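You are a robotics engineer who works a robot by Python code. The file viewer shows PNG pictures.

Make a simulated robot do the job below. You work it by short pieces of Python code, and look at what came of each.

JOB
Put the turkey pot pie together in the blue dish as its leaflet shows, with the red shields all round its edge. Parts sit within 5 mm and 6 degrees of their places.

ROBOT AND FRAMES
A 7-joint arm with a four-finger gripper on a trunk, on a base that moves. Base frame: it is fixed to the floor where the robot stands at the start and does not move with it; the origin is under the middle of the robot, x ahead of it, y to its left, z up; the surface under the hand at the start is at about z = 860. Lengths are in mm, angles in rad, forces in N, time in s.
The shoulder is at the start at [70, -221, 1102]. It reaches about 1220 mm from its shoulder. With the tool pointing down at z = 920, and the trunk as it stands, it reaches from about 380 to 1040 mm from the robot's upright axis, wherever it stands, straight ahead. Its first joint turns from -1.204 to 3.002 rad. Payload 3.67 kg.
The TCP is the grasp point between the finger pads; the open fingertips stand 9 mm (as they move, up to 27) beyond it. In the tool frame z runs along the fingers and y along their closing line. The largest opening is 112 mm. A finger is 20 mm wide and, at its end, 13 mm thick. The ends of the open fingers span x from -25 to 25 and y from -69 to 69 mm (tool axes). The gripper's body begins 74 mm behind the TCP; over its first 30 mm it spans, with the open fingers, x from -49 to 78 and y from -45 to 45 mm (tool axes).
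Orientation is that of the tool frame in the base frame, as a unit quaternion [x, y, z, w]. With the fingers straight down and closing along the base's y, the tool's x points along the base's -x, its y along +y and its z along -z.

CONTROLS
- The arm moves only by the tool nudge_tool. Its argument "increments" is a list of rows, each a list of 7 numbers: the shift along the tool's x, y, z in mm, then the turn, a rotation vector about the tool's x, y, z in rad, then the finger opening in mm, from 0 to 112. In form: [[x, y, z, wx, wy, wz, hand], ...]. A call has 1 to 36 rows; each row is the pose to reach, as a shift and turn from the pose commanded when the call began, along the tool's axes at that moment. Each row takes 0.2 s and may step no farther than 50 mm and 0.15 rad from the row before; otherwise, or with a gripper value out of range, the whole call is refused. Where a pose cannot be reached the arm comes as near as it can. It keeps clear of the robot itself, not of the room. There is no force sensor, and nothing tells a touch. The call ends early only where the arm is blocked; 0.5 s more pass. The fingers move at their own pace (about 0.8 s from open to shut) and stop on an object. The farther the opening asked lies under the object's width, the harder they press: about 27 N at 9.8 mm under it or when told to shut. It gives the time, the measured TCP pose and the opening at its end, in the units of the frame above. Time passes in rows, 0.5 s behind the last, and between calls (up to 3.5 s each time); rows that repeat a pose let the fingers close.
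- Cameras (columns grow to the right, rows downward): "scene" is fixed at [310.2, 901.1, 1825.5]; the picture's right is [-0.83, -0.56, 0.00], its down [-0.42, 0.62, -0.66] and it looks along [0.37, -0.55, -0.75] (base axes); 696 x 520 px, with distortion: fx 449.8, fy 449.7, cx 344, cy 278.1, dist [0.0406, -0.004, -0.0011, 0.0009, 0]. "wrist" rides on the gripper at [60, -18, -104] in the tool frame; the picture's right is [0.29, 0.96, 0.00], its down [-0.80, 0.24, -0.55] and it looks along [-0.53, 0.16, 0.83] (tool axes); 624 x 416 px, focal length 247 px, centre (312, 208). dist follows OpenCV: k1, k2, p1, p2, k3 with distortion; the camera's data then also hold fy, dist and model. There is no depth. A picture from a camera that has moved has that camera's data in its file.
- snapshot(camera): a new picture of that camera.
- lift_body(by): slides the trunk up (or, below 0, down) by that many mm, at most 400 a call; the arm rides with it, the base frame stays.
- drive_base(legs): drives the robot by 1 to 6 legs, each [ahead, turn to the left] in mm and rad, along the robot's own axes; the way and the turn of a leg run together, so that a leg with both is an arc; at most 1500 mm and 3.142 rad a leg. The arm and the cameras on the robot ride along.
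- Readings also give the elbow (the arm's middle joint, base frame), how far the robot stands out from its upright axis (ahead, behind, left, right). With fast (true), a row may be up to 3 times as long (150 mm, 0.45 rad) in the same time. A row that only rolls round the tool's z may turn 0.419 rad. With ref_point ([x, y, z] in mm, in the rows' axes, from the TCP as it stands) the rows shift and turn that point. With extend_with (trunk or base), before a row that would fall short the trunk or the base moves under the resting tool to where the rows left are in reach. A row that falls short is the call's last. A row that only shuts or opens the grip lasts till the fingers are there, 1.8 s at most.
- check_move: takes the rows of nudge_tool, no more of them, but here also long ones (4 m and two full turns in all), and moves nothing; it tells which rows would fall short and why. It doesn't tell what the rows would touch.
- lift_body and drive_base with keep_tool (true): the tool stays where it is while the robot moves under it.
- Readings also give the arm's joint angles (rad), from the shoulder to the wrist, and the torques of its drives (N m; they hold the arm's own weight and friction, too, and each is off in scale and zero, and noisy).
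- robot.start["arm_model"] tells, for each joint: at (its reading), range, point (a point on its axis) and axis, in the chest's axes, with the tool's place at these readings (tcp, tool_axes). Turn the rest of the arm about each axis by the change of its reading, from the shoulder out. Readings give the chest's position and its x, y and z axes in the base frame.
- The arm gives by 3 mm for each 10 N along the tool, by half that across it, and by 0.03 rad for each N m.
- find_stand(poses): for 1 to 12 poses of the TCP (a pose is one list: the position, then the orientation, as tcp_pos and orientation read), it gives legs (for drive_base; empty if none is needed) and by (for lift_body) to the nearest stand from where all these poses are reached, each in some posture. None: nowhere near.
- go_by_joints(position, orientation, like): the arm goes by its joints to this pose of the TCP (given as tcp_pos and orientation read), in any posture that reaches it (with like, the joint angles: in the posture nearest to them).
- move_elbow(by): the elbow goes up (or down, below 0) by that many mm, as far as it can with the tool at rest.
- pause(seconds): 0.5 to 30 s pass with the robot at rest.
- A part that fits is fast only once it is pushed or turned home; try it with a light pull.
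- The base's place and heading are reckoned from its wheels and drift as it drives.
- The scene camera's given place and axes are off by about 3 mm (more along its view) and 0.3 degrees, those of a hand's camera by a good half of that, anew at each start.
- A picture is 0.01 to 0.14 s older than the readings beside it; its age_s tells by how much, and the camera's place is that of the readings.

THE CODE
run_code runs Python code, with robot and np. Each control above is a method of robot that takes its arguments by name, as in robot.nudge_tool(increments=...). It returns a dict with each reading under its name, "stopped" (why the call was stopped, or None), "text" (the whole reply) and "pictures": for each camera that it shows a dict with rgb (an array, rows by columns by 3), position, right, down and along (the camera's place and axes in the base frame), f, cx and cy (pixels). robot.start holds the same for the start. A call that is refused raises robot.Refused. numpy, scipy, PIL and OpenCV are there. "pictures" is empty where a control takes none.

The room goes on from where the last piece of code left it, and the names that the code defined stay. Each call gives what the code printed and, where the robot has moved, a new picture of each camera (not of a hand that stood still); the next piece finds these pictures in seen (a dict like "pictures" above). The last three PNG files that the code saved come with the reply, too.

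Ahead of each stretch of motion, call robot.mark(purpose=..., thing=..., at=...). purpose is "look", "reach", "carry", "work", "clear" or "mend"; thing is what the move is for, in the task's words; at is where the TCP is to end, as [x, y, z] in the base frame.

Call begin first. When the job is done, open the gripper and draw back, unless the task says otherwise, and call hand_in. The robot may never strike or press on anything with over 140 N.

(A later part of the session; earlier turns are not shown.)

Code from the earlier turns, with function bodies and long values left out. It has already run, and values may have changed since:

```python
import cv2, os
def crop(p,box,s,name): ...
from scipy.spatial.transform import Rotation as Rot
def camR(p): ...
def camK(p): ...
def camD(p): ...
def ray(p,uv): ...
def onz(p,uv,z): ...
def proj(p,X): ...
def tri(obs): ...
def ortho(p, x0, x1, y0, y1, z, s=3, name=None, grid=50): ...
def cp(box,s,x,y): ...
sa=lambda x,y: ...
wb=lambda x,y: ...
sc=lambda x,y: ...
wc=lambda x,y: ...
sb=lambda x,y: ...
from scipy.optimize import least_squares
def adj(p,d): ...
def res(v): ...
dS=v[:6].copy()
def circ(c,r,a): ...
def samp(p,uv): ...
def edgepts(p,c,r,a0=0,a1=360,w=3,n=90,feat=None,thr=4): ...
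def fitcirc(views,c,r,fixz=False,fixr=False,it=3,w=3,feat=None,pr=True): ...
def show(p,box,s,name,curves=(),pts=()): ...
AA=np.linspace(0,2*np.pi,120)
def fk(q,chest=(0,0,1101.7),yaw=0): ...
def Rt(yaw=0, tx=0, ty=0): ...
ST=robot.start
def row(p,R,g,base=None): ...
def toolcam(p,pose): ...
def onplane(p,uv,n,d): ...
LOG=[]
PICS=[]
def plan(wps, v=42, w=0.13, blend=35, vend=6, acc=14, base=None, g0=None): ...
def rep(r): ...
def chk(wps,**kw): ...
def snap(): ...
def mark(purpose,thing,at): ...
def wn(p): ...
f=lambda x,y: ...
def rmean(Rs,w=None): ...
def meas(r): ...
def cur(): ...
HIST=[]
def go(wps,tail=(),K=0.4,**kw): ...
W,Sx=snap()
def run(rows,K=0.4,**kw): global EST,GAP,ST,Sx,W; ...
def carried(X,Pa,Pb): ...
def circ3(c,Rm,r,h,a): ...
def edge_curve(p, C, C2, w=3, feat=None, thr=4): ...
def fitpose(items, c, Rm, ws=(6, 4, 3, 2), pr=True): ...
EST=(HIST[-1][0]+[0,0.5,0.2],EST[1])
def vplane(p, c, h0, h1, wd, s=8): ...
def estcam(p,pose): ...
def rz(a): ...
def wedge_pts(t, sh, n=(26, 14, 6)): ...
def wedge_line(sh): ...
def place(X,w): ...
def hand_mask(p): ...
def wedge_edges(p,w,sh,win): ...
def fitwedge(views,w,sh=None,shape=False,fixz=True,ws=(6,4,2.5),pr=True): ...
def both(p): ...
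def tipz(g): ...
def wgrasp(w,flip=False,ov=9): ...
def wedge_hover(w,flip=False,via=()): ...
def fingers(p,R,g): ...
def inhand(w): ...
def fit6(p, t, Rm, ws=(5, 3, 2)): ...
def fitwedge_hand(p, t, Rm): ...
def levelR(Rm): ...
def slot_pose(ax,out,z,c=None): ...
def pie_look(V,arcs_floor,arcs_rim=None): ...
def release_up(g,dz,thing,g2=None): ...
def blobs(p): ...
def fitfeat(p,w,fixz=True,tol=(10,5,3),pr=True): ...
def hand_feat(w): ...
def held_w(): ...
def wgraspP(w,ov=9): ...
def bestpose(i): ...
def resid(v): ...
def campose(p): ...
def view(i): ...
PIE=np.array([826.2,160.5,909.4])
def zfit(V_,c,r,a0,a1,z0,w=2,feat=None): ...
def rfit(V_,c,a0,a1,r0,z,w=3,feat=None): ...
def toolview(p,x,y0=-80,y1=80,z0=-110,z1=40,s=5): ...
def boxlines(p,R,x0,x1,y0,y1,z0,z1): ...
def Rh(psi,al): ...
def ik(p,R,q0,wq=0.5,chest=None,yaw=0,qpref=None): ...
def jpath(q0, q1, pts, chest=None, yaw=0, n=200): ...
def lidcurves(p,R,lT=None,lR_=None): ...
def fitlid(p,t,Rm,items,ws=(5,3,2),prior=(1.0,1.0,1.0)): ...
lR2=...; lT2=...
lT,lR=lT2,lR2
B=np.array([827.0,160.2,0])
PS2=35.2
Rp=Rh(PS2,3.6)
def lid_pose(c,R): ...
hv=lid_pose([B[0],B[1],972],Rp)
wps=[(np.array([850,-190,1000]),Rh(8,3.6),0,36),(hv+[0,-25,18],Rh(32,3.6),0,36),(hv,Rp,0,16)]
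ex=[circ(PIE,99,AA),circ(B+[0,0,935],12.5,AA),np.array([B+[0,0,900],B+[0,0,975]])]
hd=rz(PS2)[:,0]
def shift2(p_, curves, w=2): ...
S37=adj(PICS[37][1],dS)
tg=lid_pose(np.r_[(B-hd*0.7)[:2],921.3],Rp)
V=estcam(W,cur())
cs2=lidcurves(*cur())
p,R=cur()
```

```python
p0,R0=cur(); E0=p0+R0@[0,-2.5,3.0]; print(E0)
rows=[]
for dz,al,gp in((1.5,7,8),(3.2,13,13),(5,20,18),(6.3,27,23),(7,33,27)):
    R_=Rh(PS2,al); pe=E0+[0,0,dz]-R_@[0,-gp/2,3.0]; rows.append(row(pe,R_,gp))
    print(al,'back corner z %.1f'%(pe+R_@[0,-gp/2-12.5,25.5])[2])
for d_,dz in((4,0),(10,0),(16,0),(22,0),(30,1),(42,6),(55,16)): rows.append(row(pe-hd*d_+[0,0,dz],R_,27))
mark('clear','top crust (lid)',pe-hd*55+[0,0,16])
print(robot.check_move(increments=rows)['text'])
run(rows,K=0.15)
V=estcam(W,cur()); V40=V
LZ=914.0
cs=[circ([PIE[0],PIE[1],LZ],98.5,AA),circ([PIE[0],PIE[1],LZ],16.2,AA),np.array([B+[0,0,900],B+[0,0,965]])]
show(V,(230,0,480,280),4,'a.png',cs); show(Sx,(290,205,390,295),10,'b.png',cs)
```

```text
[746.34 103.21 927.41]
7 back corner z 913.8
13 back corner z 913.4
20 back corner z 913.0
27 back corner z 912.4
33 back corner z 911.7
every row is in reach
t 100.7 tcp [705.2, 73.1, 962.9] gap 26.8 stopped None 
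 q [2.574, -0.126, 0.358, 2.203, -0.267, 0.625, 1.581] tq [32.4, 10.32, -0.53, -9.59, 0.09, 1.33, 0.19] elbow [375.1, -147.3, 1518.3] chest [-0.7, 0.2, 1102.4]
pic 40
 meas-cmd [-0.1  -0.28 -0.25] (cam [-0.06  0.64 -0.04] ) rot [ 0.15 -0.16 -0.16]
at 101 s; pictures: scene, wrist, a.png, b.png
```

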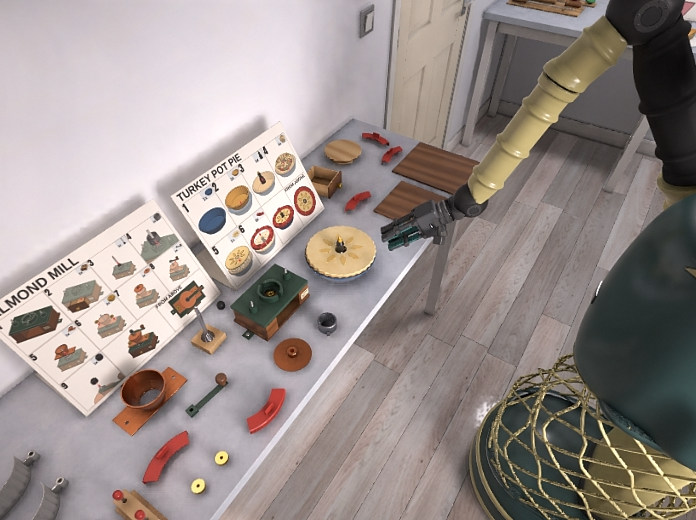

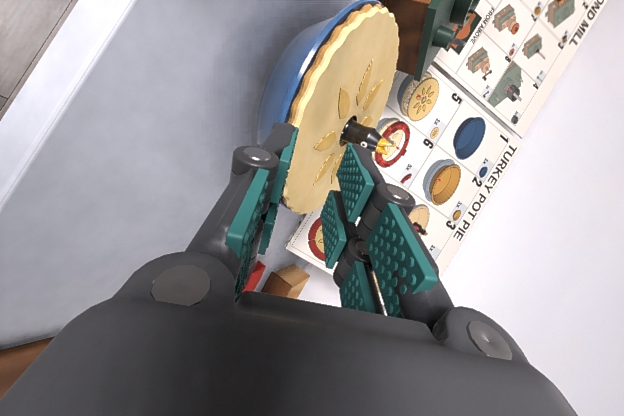

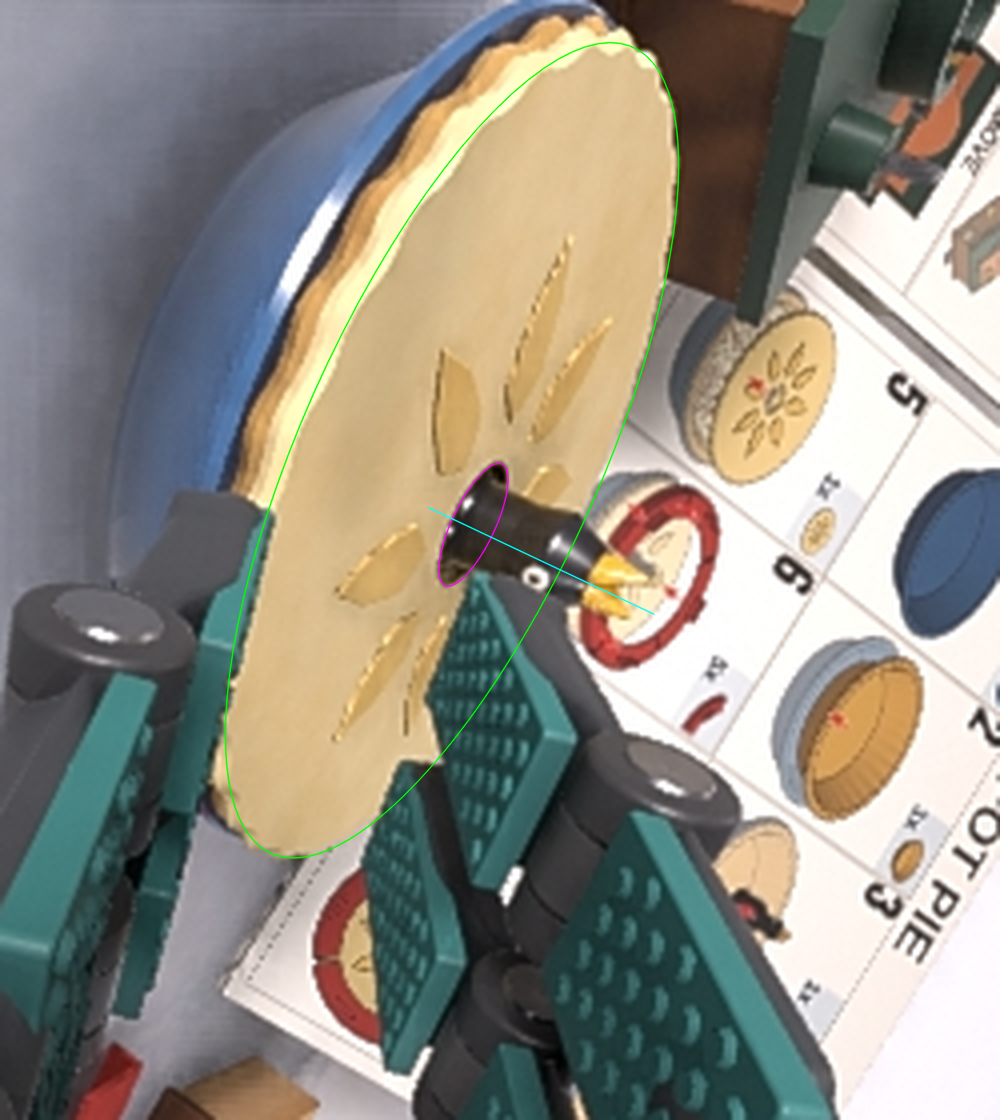

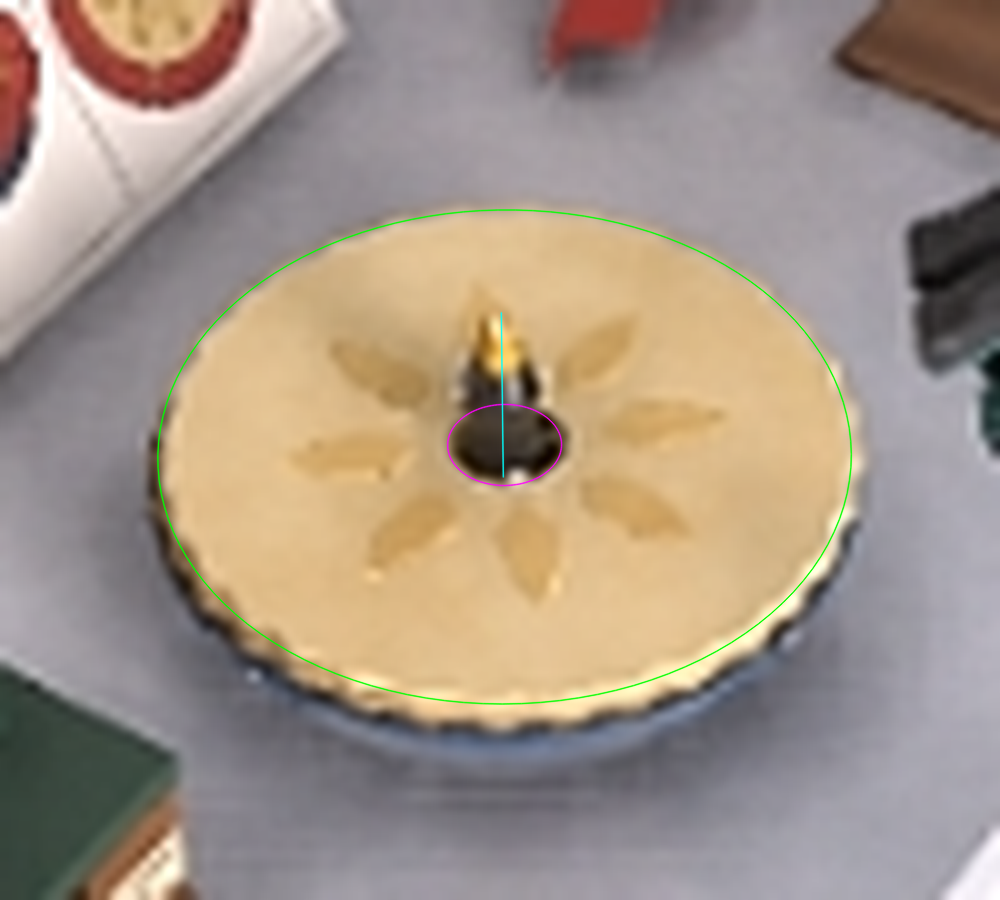

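```python
SP=dict(Ri=80.,Ro=107.,ha=34.5,H=18.,tp=3.,ts=3.,rt=96.,tw=15.,tt=2.5,th=18.)
def shield_polys(s):
    # origin: centre of the arcs, level with the top of the plate; axis along +x
    a=np.radians(np.linspace(-s['ha'],s['ha'],13)); P=[]
    def ring(r,z): return np.c_[r*np.cos(a),r*np.sin(a),np.full(len(a),z)]
    prof=[(s['Ri'],0),(s['Ro'],0),(s['Ro'],-s['H']),(s['Ro']-s['ts'],-s['H']),(s['Ro']-s['ts'],-s['tp']),(s['Ri'],-s['tp'])]
    Rg_=[ring(*x) for x in prof]
    for i in range(6):
        A,B_=Rg_[i],Rg_[(i+1)%6]
        for j in range(len(a)-1): P.append([A[j],A[j+1],B_[j+1],B_[j]])
    x0,x1,w,h=s['rt']-s['tt'],s['rt']+s['tt'],s['tw'],s['th']
    c=np.array([[x0,-w],[x1,-w],[x1,w],[x0,w]])
    for j in range(4): P.append([np.r_[c[j],0],np.r_[c[(j+1)%4],0],np.r_[c[(j+1)%4],h],np.r_[c[j],h]])
    P.append([np.r_[k,h] for k in c])
    return np.array(P,float)
def shield_lines(s):
    a=np.radians(np.linspace(-s['ha'],s['ha'],20)); o=np.r_[np.c_[s['Ri']*np.cos(a),s['Ri']*np.sin(a)],np.c_[s['Ro']*np.cos(a[::-1]),s['Ro']*np.sin(a[::-1])]]; o=np.vstack([o,o[:1]])
    x0,x1,w,h=s['rt']-s['tt'],s['rt']+s['tt'],s['tw'],s['th']
    return [np.c_[o,np.zeros(len(o))],np.array([[x0,-w,h],[x1,-w,h],[x1,w,h],[x0,w,h],[x0,-w,h]]),np.c_[s['Ro']*np.cos(a),s['Ro']*np.sin(a),np.full(20,-s['H'])]]
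def redness(p):
    im=p['rgb'].astype(float); r,g,b=im[...,0],im[...,1],im[...,2]
    c=(r-np.maximum(g,b))/(r+12); c=c*np.clip(1-((g-b)/(r+12)-0.10)/0.08,0,1)
    return np.clip((c-0.12)/0.36,0,1)
def render(p,X,box,ss=4):
    u=((proj(p,X.reshape(-1,3))+0.5-box[:2])*ss-0.5).reshape(X.shape[0],4,2)
    im=np.zeros(((box[3]-box[1])*ss,(box[2]-box[0])*ss),np.uint8)
    for q in np.int32(np.round(np.clip(u,-3000,6000)*16)): cv2.fillConvexPoly(im,q,255,cv2.LINE_AA,4)
    return cv2.resize(im,(box[2]-box[0],box[3]-box[1]),interpolation=cv2.INTER_AREA).astype(np.float32)/255
def fitshield(items,ws,s=None,keys=(),fixz=True,sig=(3,1.2,0.7),pr=True,xf=None):
    # items: (picture, index into ws)
    s=dict(s or SP); ws=[np.array(w,float) for w in ws]; xf=xf or place
    for sg in sig:
        D=[]
        for p,k in items:
            u=proj(p,xf(shield_polys(s).reshape(-1,3),ws[k])); Hh,Ww=p['rgb'].shape[:2]
            box=np.r_[np.maximum(u.min(0)-12,0),np.minimum(u.max(0)+12,[Ww,Hh])].astype(int)
            if box[2]-box[0]<8 or box[3]-box[1]<8: continue
            m=redness(p)[box[1]:box[3],box[0]:box[2]].astype(np.float32)
            ok=~hand_mask(p)[box[1]:box[3],box[0]:box[2]] if p['f']<300 else np.ones(m.shape,bool)
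            if p['f']<300 and 'hm' in p: ok=~p['hm'][box[1]:box[3],box[0]:box[2]]
            near=cv2.dilate((render(p,xf(shield_polys(s),ws[k]),box)>0.2).astype(np.uint8),np.ones((int(4*sg)+5,)*2,np.uint8))>0
            D.append((p,k,box,m,(ok&near).astype(np.float32)))
        n=len(ws)
        def un(v):
            s2=dict(s)
            for j,kk in enumerate(keys): s2[kk]=s[kk]+v[3*n+1+j]
            W_=[]
            for k in range(n):
                w=ws[k].copy(); piv=w[:3]+rz(w[3])[:,0]*95; w[3]+=v[3*k+2]; w[:3]=piv-rz(w[3])[:,0]*95+[v[3*k],v[3*k+1],0 if fixz else v[3*n]]; W_.append(w)
            return W_,s2
        def f(v):
            W_,s2=un(v); P=shield_polys(s2)
            return np.concatenate([cv2.GaussianBlur((render(p,xf(P,W_[k]),box)-m)*ok,(0,0),sg).ravel() for p,k,box,m,ok in D]+[v*0.03])
        v=np.zeros(3*n+1+len(keys))
        for it in range(5):
            r=f(v); J=np.stack([(f(v+e*.3)-f(v-e*.3))/.6 for e in np.eye(len(v))],1)
            dv=-np.linalg.lstsq(J,r,rcond=None)[0]; v+=np.clip(dv,-5,5)
            if np.abs(dv).max()<0.05: break
        ws,s=un(v)
    if pr:
        for w in ws: print('shield',w,'tab',(w[:3]+rz(w[3])[:,0]*s['rt']))
        if keys: print({k:round(float(x),2) for k,x in s.items()})
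    return (ws,s) if keys else ws
def shcurves(w,s=None): return [place(c,w) for c in shield_lines(s or SP)]
ZS=877.
def sh0(x,y,a): return np.r_[np.array([x,y,ZS])-rz(a)[:,0]*96,a]
init=[sh0(944,-92,-6.5),sh0(983,-388,-1),sh0(1074,-450,-88)]
items=[(view(7),0),(view(7),1),(view(7),2),(view(8),0),(view(12),0),(view(18),0),(view(29),2),(view(29),1),(view(24),1),(view(30),2),(view(0),0),(view(0),1)]
init=fitshield(items,init,sig=(6,3))
SW,SP=fitshield(items,init,keys=('Ri','Ro','ha','H','rt','tw','th','tt'),fixz=False,sig=(2,1))
show(view(7),(0,0,540,230),2.6,'a.png',sum([shcurves(w) for w in SW],[]))
show(view(8),(420,0,624,110),5,'b.png',shcurves(SW[0]))
show(view(29),(0,130,270,270),5,'c.png',shcurves(SW[1])+shcurves(SW[2]))
```

```text
shield [842.74 -83.65 877.    -8.57] tab [937.67 -97.95 877.  ]
shield [ 881.65 -383.52  877.     -1.27] tab [ 977.62 -385.64  877.  ]
shield [1070.88 -353.5   877.    -88.71] tab [1073.05 -449.47  877.  ]
shield [844.23 -83.16 875.15  -7.66] tab [937.42 -95.69 875.15]
shield [ 883.23 -382.98  875.15   -1.98] tab [ 977.21 -386.22  875.15]
shield [1072.51 -355.23  875.15  -89.28] tab [1073.69 -449.26  875.15]
{'Ri': 77.46, 'Ro': 107.23, 'ha': 33.93, 'H': 15.42, 'tp': 3.0, 'ts': 3.0, 'rt': 94.03, 'tw': 12.94, 'tt': 1.25, 'th': 14.84}
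at 101 s; pictures: a.png, b.png, c.png
```

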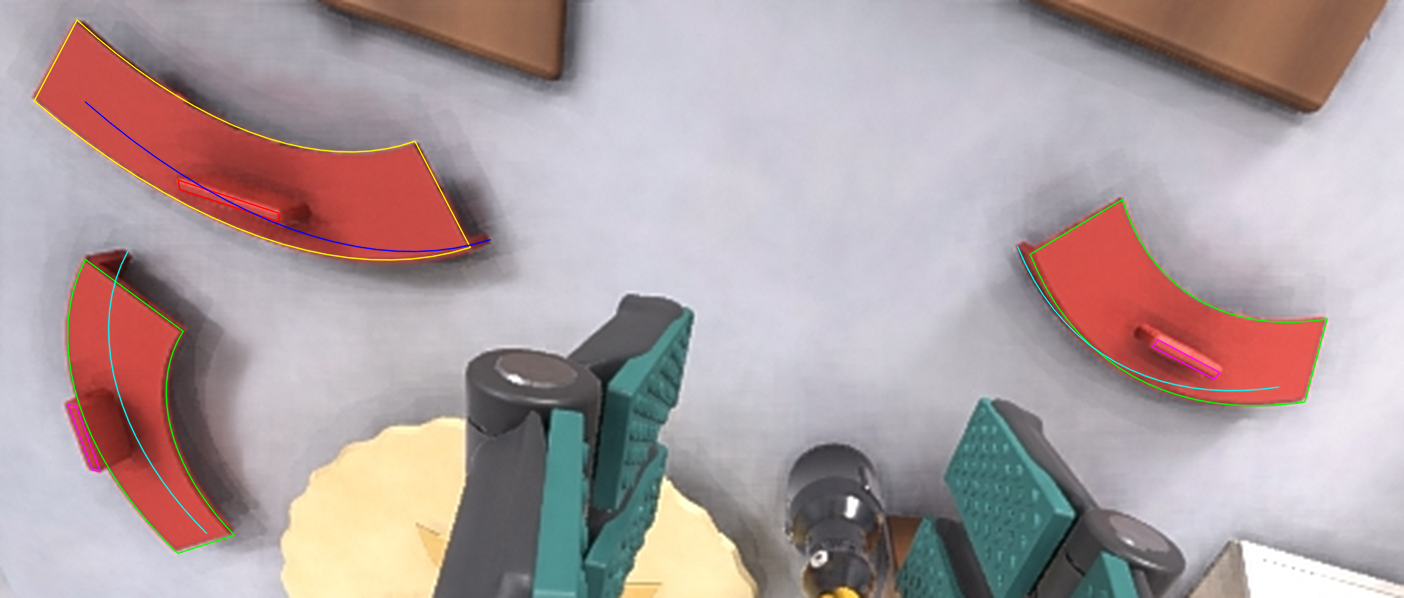

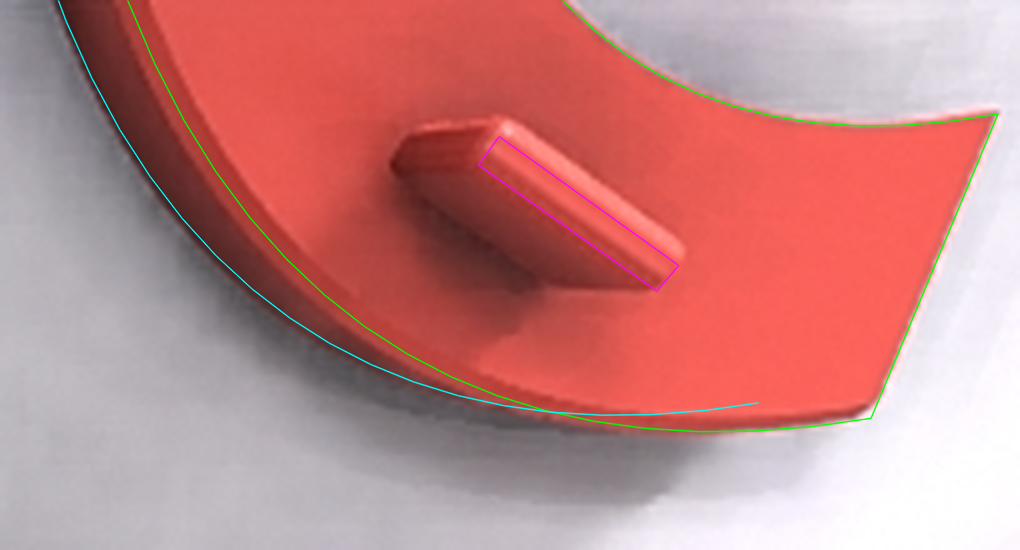

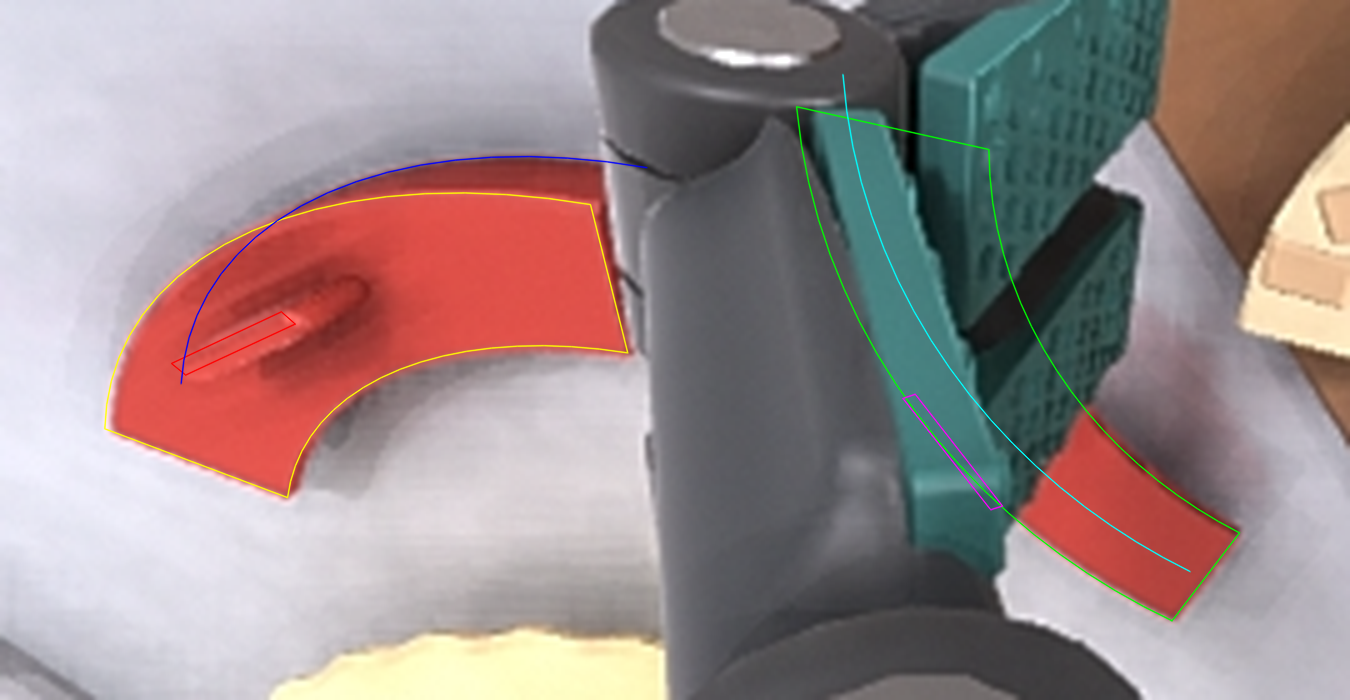

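```python
SP.update(tt=2.4,tw=13.7,rt=92.9,th=15.5,H=16.,tp=2.7,ts=2.7); ZS=875.1
def sh0(x,y,a): return np.r_[np.array([x,y,ZS])-rz(a)[:,0]*SP['rt'],a]
SW,SP=fitshield(items,SW,keys=('Ri','Ro','ha'),fixz=False,sig=(1,))
S40=Sx
print(onz(S40,[1078/4,340+275/4],885),onz(S40,[648/4,340+452/4],885))
L=fitshield([(S40,0),(S40,1)],[sh0(708,622,180),sh0(825,818,3)],sig=(4,2,1))
chk3=fitshield([(S40,0),(S40,1),(S40,2)],SW,sig=(1,))
show(S40,(120,370,310,500),6,'a.png',shcurves(L[0])+shcurves(L[1]))
# lid's leaves
ortho(V40,720,930,55,265,914,4,'b.png',20)
def quat(R): return Rot.from_matrix(R).as_quat().tolist()
def tabpos(w): return np.array(w[:3])+rz(w[3])[:,0]*SP['rt']
poses=[list(tabpos(w)+[0,0,30])+quat(Rt(y)) for w,y in zip(SW+L,(82,88,1,90,93))]
poses+=[list(PIE+rz(a_)[:,0]*93+[0,0,37])+quat(Rt(y)) for a_,y in((322,52),(34,124),(250,-20),(178,88),(106,16))]
print(robot.find_stand(poses=[[float(x) for x in p_] for p_ in poses])['text'])
```

```text
shield [843.69 -82.95 875.06  -7.71] tab [935.75 -95.42 875.06]
shield [ 882.71 -383.02  875.06   -1.97] tab [ 975.55 -386.21  875.06]
shield [1072.67 -354.64  875.06  -89.41] tab [1073.63 -447.54  875.06]
{'Ri': 77.93, 'Ro': 107.72, 'ha': 33.77, 'H': 16.0, 'tp': 2.7, 'ts': 2.7, 'rt': 92.9, 'tw': 13.7, 'tt': 2.4, 'th': 15.5}
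[691.24 632.96 885.  ] [812.09 828.52 885.  ]
shield [788.41 632.84 875.1  180.13] tab [695.51 632.63 875.1 ]
shield [720.53 822.31 875.1    3.13] tab [813.29 827.39 875.1 ]
shield [843.77 -80.15 875.06  -7.47] tab [935.88 -92.23 875.06]
shield [ 884.   -379.86  875.06   -1.92] tab [ 976.85 -382.98  875.06]
shield [1075.02 -351.08  875.06  -90.  ] tab [1075.02 -443.98  875.06]
legs: [[0.0, 0.588], [270.4, 0.0], [0.0, -0.065]]
by: 0.0
at 101 s; pictures: scene, wrist, a.png, b.png
```

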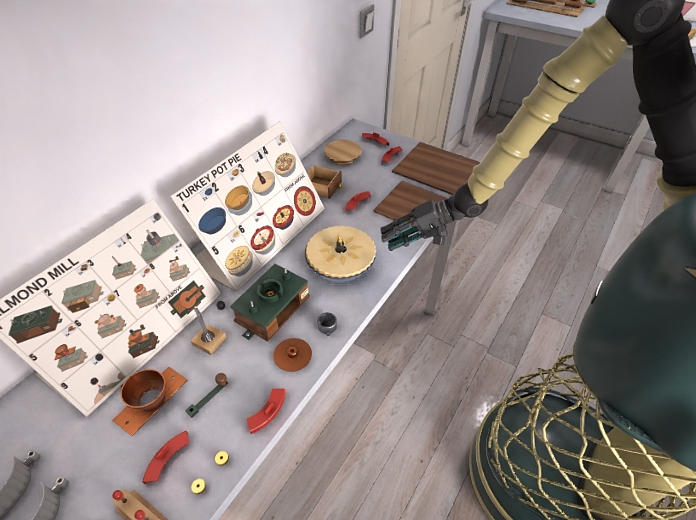

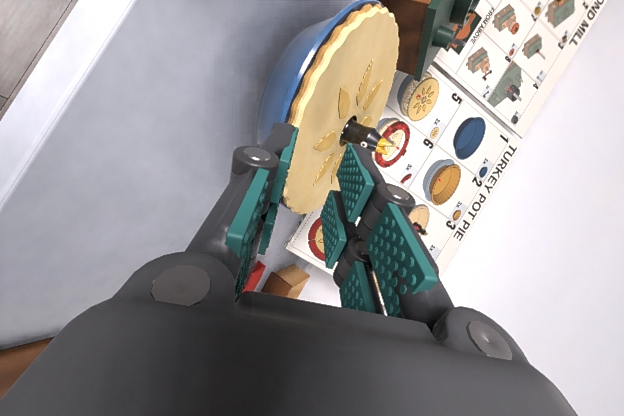

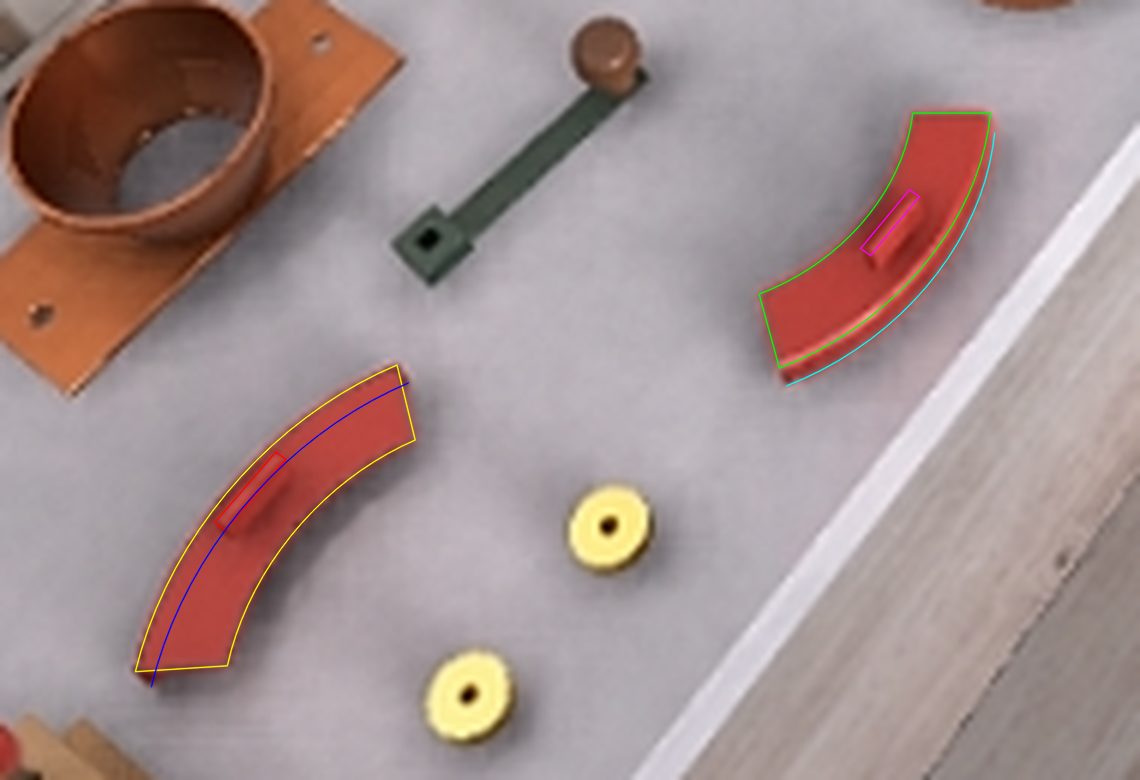

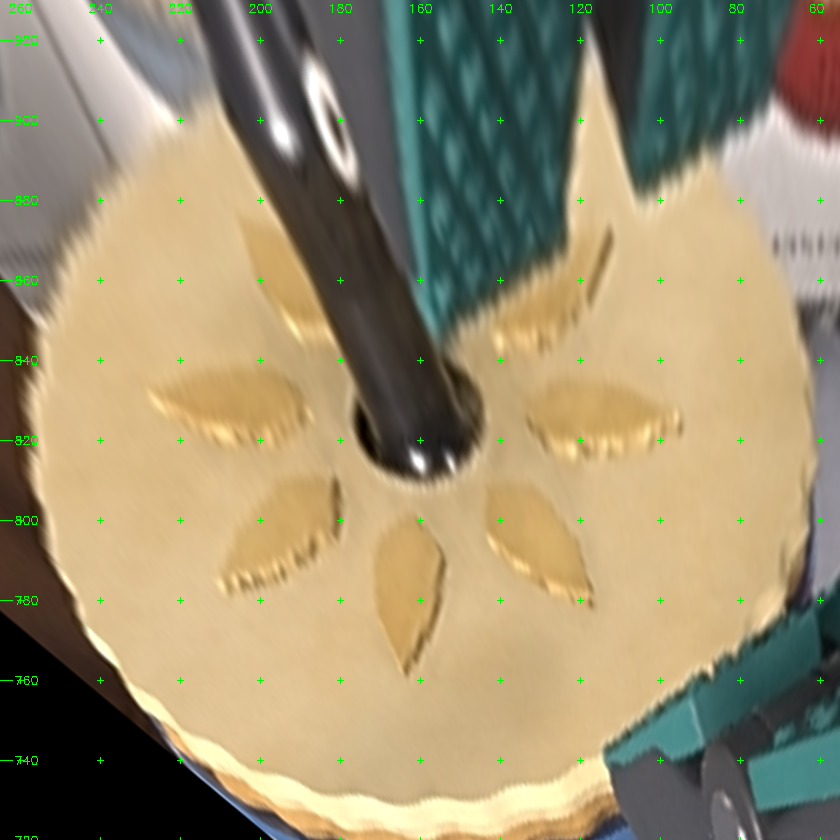

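```python
HD=0.588; BASE=np.array([270*np.cos(HD),270*np.sin(HD),1102])
qg=np.array([2.4,0.2,0.1,1.5,0,-0.9,0.])
def test(p_,yaw):
    rel=np.degrees(np.arctan2(*(p_-BASE-rz(np.degrees(HD))@[70,-221,0])[1::-1]))
    q=qg.copy(); q[6]=np.radians(((rel-yaw)+180)%360-180)
    q,e=ik(p_,Rt(yaw),q,chest=BASE,yaw=HD); print(np.round(p_),yaw,q,round(e,2),fk(q,BASE,HD)[2][3])
for w,y in zip(L+SW,(90,93,82,-92,1)): test(tabpos(w)+[0,0,30],y)
for a_,y in((177.7,88),(33.7,124),(321.7,52),(249.7,-20),(105.7,16)): test(PIE+rz(a_)[:,0]*93+[0,0,37],y)
rel=rz(-np.degrees(HD))@(tabpos(L[0])-[0,3,0]-BASE*[1,1,0]); rel[2]=1000; Rrel=Rt(90-np.degrees(HD)); print(rel)
q0=np.array(ST['joint angles']); q1,e=ik(rel,Rrel,np.array([2.55,-0.2,0.4,1.7,-0.1,-0.8,-0.4])); print(q1,e)
t0=fk(q0,ST['chest position'])[0]
path,Q=jpath(q0,q1,[t0,(t0+rel)/2+[-5,0,8],rel])
wps=[(t,R_,27+(32-27)*(i+1)/40) for i,(t,R_) in enumerate(path[1:-1])]+[(rel,Rrel,32)]
print(Q[::8]); chk(wps,blend=10)
```

```text
[696. 633. 905.] 90 [ 2.51 -0.31  0.46  1.77 -0.07 -0.68 -0.38] 0.0 [ 572.    326.38 1476.89]
[813. 827. 905.] 93 [ 2.11 -0.4   0.37  0.97 -0.14 -1.1  -0.44] 0.0 [ 639.46  419.42 1313.95]
[936. -95. 905.] 82 [ 2.75  0.35 -0.71  2.15  0.01 -0.47 -1.63] 0.0 [ 688.62  -46.97 1536.79]
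[ 976. -386.  905.] -92 [ 2.79  0.62 -1.1   1.77  0.09 -0.68  0.93] 0.0 [ 715.67 -182.66 1476.94]
[1074. -448.  905.] 1 [ 2.69  0.77 -1.02  1.42  0.06 -0.86 -0.65] 0.0 [ 759.62 -219.98 1411.81]
[733. 164. 946.] 88 [ 2.92  0.12 -0.09  2.51 -0.24 -0.42 -0.84] 5.75 [ 567.85   32.8  1596.71]
[904. 212. 946.] 124 [ 2.71  0.11 -0.16  2.14 -0.05 -0.56 -1.72] 0.0 [ 646.1    91.53 1556.33]
[899. 103. 946.] 52 [ 2.78  0.16 -0.36  2.23 -0.04 -0.52 -0.68] 0.0 [ 637.43   42.84 1567.42]
[794.  73. 946.] -20 [ 2.9   0.11 -0.4   2.47 -0.02 -0.41  0.54] 0.0 [ 574.86   30.96 1594.46]
[801. 250. 946.] 16 [ 2.79  0.03 -0.02  2.31 -0.05 -0.48  0.33] 0.0 [ 592.35  107.78 1577.72]
[ 657.96  138.09 1000.  ]
[ 2.62 -0.25  0.51  1.74 -0.07 -0.83 -0.38] 6.96648233997621e-05
[[ 2.57 -0.13  0.36  2.2  -0.27  0.62  1.58]
 [ 2.66 -0.18  0.39  2.16 -0.23  0.33  1.19]
 [ 2.72 -0.24  0.42  2.09 -0.19  0.04  0.8 ]
 [ 2.74 -0.28  0.45  1.99 -0.15 -0.25  0.41]
 [ 2.7  -0.27  0.48  1.88 -0.11 -0.54  0.02]
 [ 2.62 -0.25  0.51  1.74 -0.07 -0.83 -0.38]]
20 every row is in reach
at 101 s; pictures: scene, wrist
```

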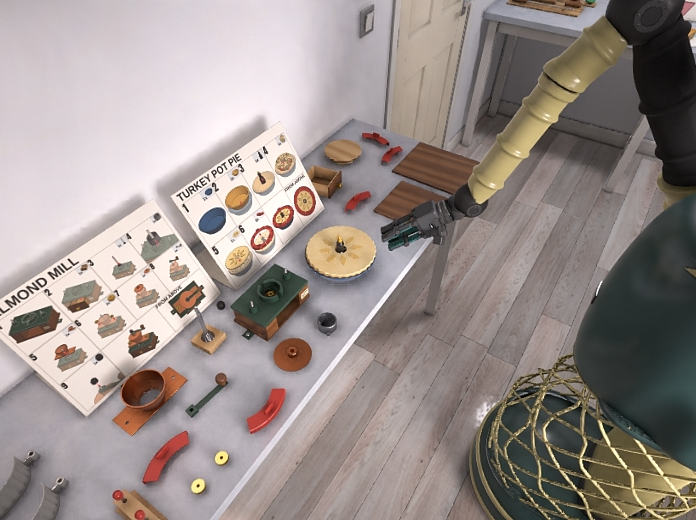

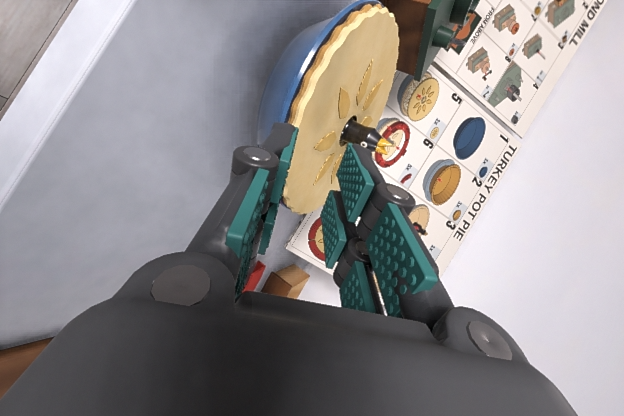

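```python
HD=np.radians(47); DD=180; BASE=np.array([DD*np.cos(HD),DD*np.sin(HD),1102])
for w,y in zip(L+SW,(90,93,82,-92,1)): test(tabpos(w)+[0,0,30],y)
for a_,y in((177.7,88),(33.7,124),(321.7,52),(249.7,-20),(105.7,16)): test(PIE+rz(a_)[:,0]*93+[0,0,37],y)
rel=rz(-np.degrees(HD))@(tabpos(L[0])-[0,3,0]-BASE*[1,1,0]); rel[2]=1000; Rrel=Rt(90-np.degrees(HD)); print(rel)
# the almond mill's near side, from the pictures
print(tri([(view(26),[321,268]),(view(27),[323,303])]))
print(onz(view(26),[321,229],859),onz(view(31),[403,5],859), onz(view(26),[275,207],865))
ortho(view(12),760,1020,230,480,925,3,'a.png',20)
```

```text
[696. 633. 905.] 90 [ 2.44 -0.1   0.19  1.74 -0.07 -0.69 -0.49] 0.0 [ 535.77  337.75 1471.96]
[813. 827. 905.] 93 [ 2.04 -0.16  0.14  0.91 -0.06 -1.12 -0.57] 0.0 [ 590.32  438.39 1301.85]
[936. -95. 905.] 82 [ 2.78  0.49 -0.95  1.96  0.05 -0.58 -1.68] 0.0 [ 652.74  -24.14 1509.36]
[ 976. -386.  905.] -92 [ 2.85  0.77 -1.33  1.54  0.17 -0.8   0.91] 0.0 [ 688.3  -153.25 1434.71]
[1074. -448.  905.] 1 [ 2.77  0.96 -1.27  1.13  0.14 -1.01 -0.67] 0.0 [ 731.55 -193.14 1350.21]
[733. 164. 946.] 88 [ 2.88  0.15 -0.48  2.41 -0.01 -0.43 -1.2 ] 0.0 [ 511.58   88.16 1588.36]
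[904. 212. 946.] 124 [ 2.69  0.26 -0.44  2.   -0.04 -0.62 -1.82] 0.0 [ 610.78  109.32 1535.88]
[899. 103. 946.] 52 [ 2.76  0.31 -0.63  2.07 -0.01 -0.59 -0.77] 0.0 [ 603.89   62.68 1545.95]
[794.  73. 946.] -20 [ 2.88  0.23 -0.7   2.32  0.01 -0.47  0.43] 0.0 [ 543.28   52.22 1578.35]
[801. 250. 946.] 16 [ 2.76  0.17 -0.35  2.2  -0.04 -0.53  0.19] 0.0 [ 555.84  126.68 1563.38]
[ 754.82  -79.25 1000.  ]
(array([818.25, 341.3 , 895.12]), [0.2548358202716297, 0.254835820271475])
[824.7  317.56 859.  ] [827.6 313.1 859. ] [881.12 298.51 865.  ]
at 101 s; pictures: a.png
```

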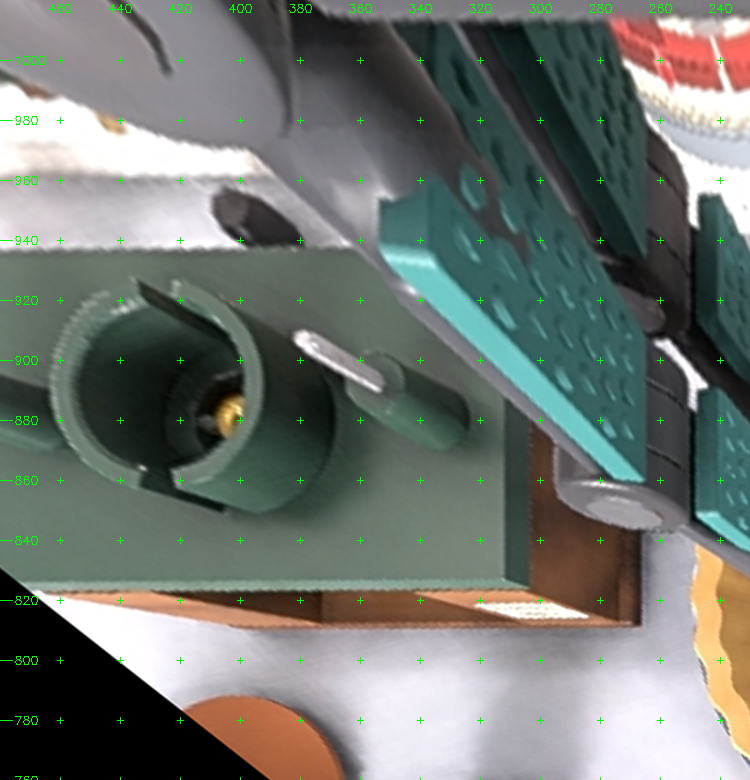

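```python
HD=np.radians(54); DD=160; BASE=np.array([DD*np.sin(HD)/HD,DD*(1-np.cos(HD))/HD,1102])
for w,y in zip(L+SW,(90,93,82,-92,1)): test(tabpos(w)+[0,0,30],y)
for a_,y in((177.7,88),(249.7,-20)): test(PIE+rz(a_)[:,0]*93+[0,0,37],y)
rel=rz(-np.degrees(HD))@(tabpos(L[0])-[0,3,0]-BASE*[1,1,0]); rel[2]=1025; Rrel=Rt(90-np.degrees(HD)); print(rel)
q1,e=ik(rel,Rrel,np.array([2.55,0,0.1,1.6,-0.05,-0.9,-0.5])); print(q1,e)
path,Q=jpath(q0,q1,[t0,(t0+rel)/2+[-8,0,10],rel])
wps=[(t,R_,27+(32-27)*(i+1)/40) for i,(t,R_) in enumerate(path[1:-1])]+[(rel,Rrel,32)]
print(Q[::8]); chk(wps,blend=10)
```

```text
[696. 633. 905.] 90 [ 2.41 -0.06  0.14  1.68 -0.07 -0.72 -0.43] 0.0 [ 548.29  321.   1462.69]
[813. 827. 905.] 93 [ 1.99 -0.09  0.11  0.81 -0.06 -1.18 -0.53] 0.0 [ 601.93  422.09 1277.65]
[936. -95. 905.] 82 [ 2.83  0.48 -1.04  2.04  0.07 -0.54 -1.65] 0.0 [ 665.94  -37.15 1520.92]
[ 976. -386.  905.] -92 [ 2.94  0.73 -1.48  1.67  0.21 -0.74  0.89] 0.0 [ 705.07 -162.89 1456.26]
[1074. -448.  905.] 1 [ 2.88  0.91 -1.46  1.29  0.22 -0.94 -0.71] 0.0 [ 753.9  -193.84 1381.82]
[733. 164. 946.] 88 [ 2.89  0.15 -0.5   2.43 -0.01 -0.42 -1.11] 0.0 [ 524.1    68.58 1590.77]
[794.  73. 946.] -20 [ 2.9   0.22 -0.74  2.36  0.01 -0.45  0.51] 0.0 [ 554.13   33.79 1583.44]
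[ 780.85 -122.61 1025.  ]
[ 2.56 -0.06  0.13  1.65 -0.03 -0.9  -0.46] 3.966389738252474e-05
[[ 2.57 -0.13  0.36  2.2  -0.27  0.62  1.58]
 [ 2.68 -0.17  0.31  2.16 -0.22  0.32  1.17]
 [ 2.72 -0.2   0.27  2.08 -0.17  0.01  0.76]
 [ 2.71 -0.17  0.22  1.97 -0.13 -0.29  0.35]
 [ 2.64 -0.12  0.18  1.82 -0.08 -0.6  -0.06]
 [ 2.56 -0.06  0.13  1.65 -0.03 -0.9  -0.46]]
18 every row is in reach
at 101 s; pictures: scene, wrist
```

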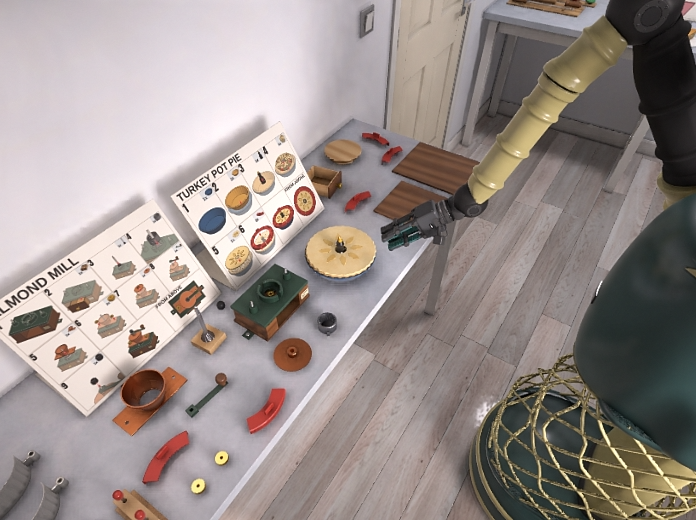

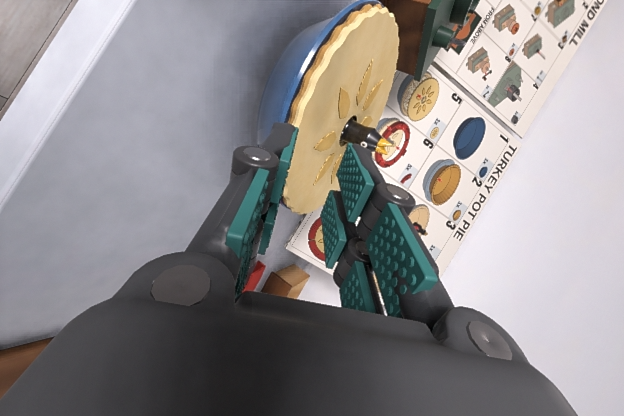

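```python
mark('reach','red shield',tabpos(L[0])+[0,0,30])
r=go(wps,K=0.15,blend=10)
def resync(r):
    global ST,EST,W,Sx
    ST=r; LOG.append(r); rep(r); W,Sx=snap(); r['pictures']={'wrist':W}; m=meas(r)
    t,R_,_,_=fk(r['joint angles'],np.zeros(3)); C=np.array(r['chest axes']).T
    print('fk',C@t+r['chest position'],'meas',m[0],r['robot x, y, heading'])
    EST=m; W['pose']=m; HIST.append((m[0],m[1],np.array(r['tcp_pos']),campose(W)))
if not r['stopped']:
    r=robot.drive_base(legs=[[155.,float(np.radians(54.3))]]); print(r['text']); resync(r)
```

```text
rows 18
t 105.4 tcp [780.4, -124.7, 1023.3] gap 31.3 stopped None 
 q [2.407, 0.337, 0.586, 1.651, -0.712, -1.075, 0.044] tq [41.15, -2.29, 8.08, -12.07, 0.16, -0.09, 0.17] elbow [425.0, -374.1, 1453.3] chest [-0.9, -0.1, 1102.8]
pic 41
 meas-cmd [-0.43 -0.68 -1.84] (cam [-0.41  0.73 -1.99] ) rot [ 0.02  0.28 -0.11]
clock: 108.2
tcp_pos: [688.2, 634.5, 1023.9]
orientation: [0.712, -0.702, 0.0, 0.002]
finger_gap: 31.3
joint angles: [2.407, 0.337, 0.586, 1.649, -0.712, -1.075, 0.038]
joint torques: [41.31, -1.82, 8.46, -11.86, 0.21, -0.08, 0.12]
elbow: [686.7, 200.7, 1449.1]
trunk travel left (down, up): [-550.0, 290.0]
robot x, y, heading: [135.2, 67.4, 0.951]
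stands out: [849.0, 280.0, 300.0, 467.0]
chest position: [134.2, 69.6, 1101.7]
chest axes: [[0.5816, 0.8135, -0.0002], [-0.8135, 0.5816, 0.0004], [0.0005, 0.0, 1.0]]
t 108.2 tcp [688.2, 634.5, 1023.9] gap 31.3 stopped None 
 q [2.407, 0.337, 0.586, 1.649, -0.712, -1.075, 0.038] tq [41.31, -1.82, 8.46, -11.86, 0.21, -0.08, 0.12] elbow [686.7, 200.7, 1449.1] chest [134.2, 69.6, 1101.7]
pic 42
fk [ 688.31  634.39 1024.78] meas [ 688.44  634.93 1023.71] [135.2, 67.4, 0.951]
at 108 s; pictures: scene, wrist
```

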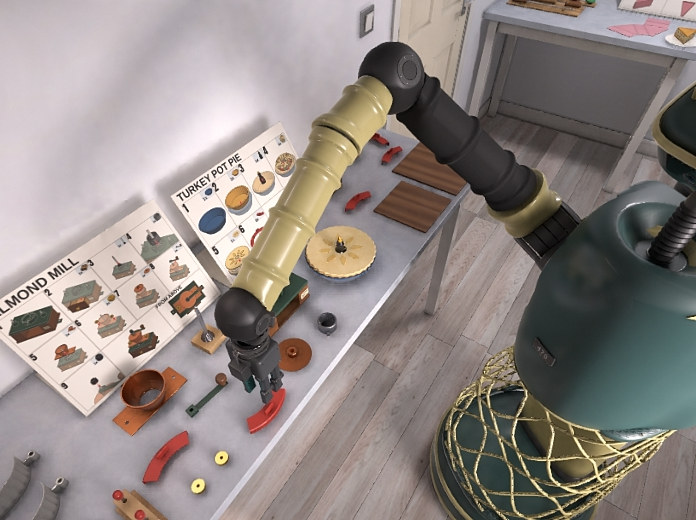

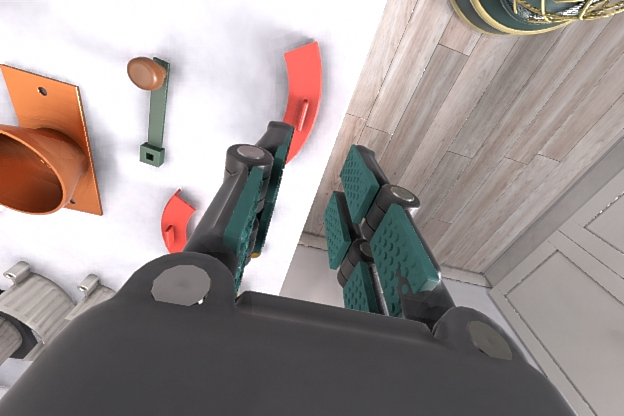

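```python
V=estcam(W,cur()); V42=V
s4,s5=fitshield([(V,0),(V,1)],L,sig=(5,2,1))
def sgrasp(w,yaw_near):
    y=w[3]+90; y+=180*np.round((yaw_near-y)/180)
    return tabpos(w)+[0,0,3.0+26.5],y
g,yaw=sgrasp(s4,90); print(g,yaw)
show(V,(130,20,380,280),4,'a.png',shcurves(s4)+shcurves(s5)+fingers(g,Rt(yaw),26))
```

```text
shield [792.48 629.89 875.1  179.87] tab [699.58 630.11 875.1 ]
shield [724.33 816.76 875.1    3.69] tab [817.04 822.74 875.1 ]
[699.58 630.11 904.6 ] 89.86632569649208
at 108 s; pictures: a.png
```

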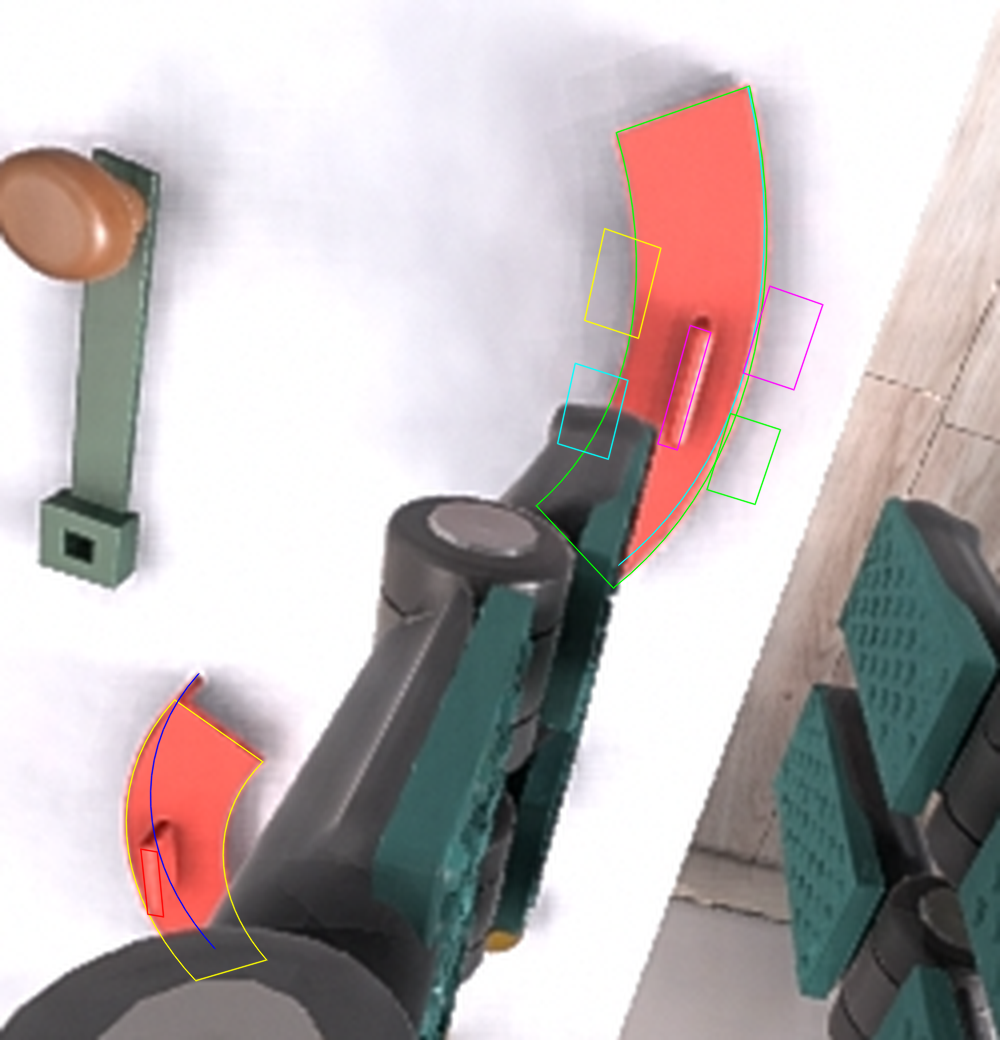

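```python
g=g+[0,0,0.5]
go([(g+[0,0,40],Rt(yaw),25,30),(g,Rt(yaw),22,16)],K=0.25,vend=4,blend=25)
V=estcam(W,cur()); V43=V
a_=fitshield([(V,0)],[s4],sig=(2,1)); a2=fitshield([(V,0),(V42,0)],a_,fixz=False,sig=(1,))
show(V,(220,0,420,300),3.5,'a.png',shcurves(a_[0]))
```

```text
rows 7
t 110.1 tcp [698.2, 629.6, 905.2] gap 21.7 stopped None 
 q [2.288, 0.318, 0.518, 1.689, -0.785, -0.899, 0.086] tq [43.93, -1.48, 7.71, -10.46, 0.1, -0.08, 0.17] elbow [704.7, 234.0, 1408.1] chest [134.1, 69.5, 1101.5]
pic 43
 meas-cmd [-1.15 -0.66  0.04] (cam [-0.93 -0.81 -0.03] ) rot [-0.01 -0.1   0.02]
shield [792.76 629.75 875.1  179.72] tab [699.87 630.2  875.1 ]
shield [792.49 630.22 873.98 179.99] tab [699.59 630.23 873.98]
at 110 s; pictures: scene, wrist, a.png
```

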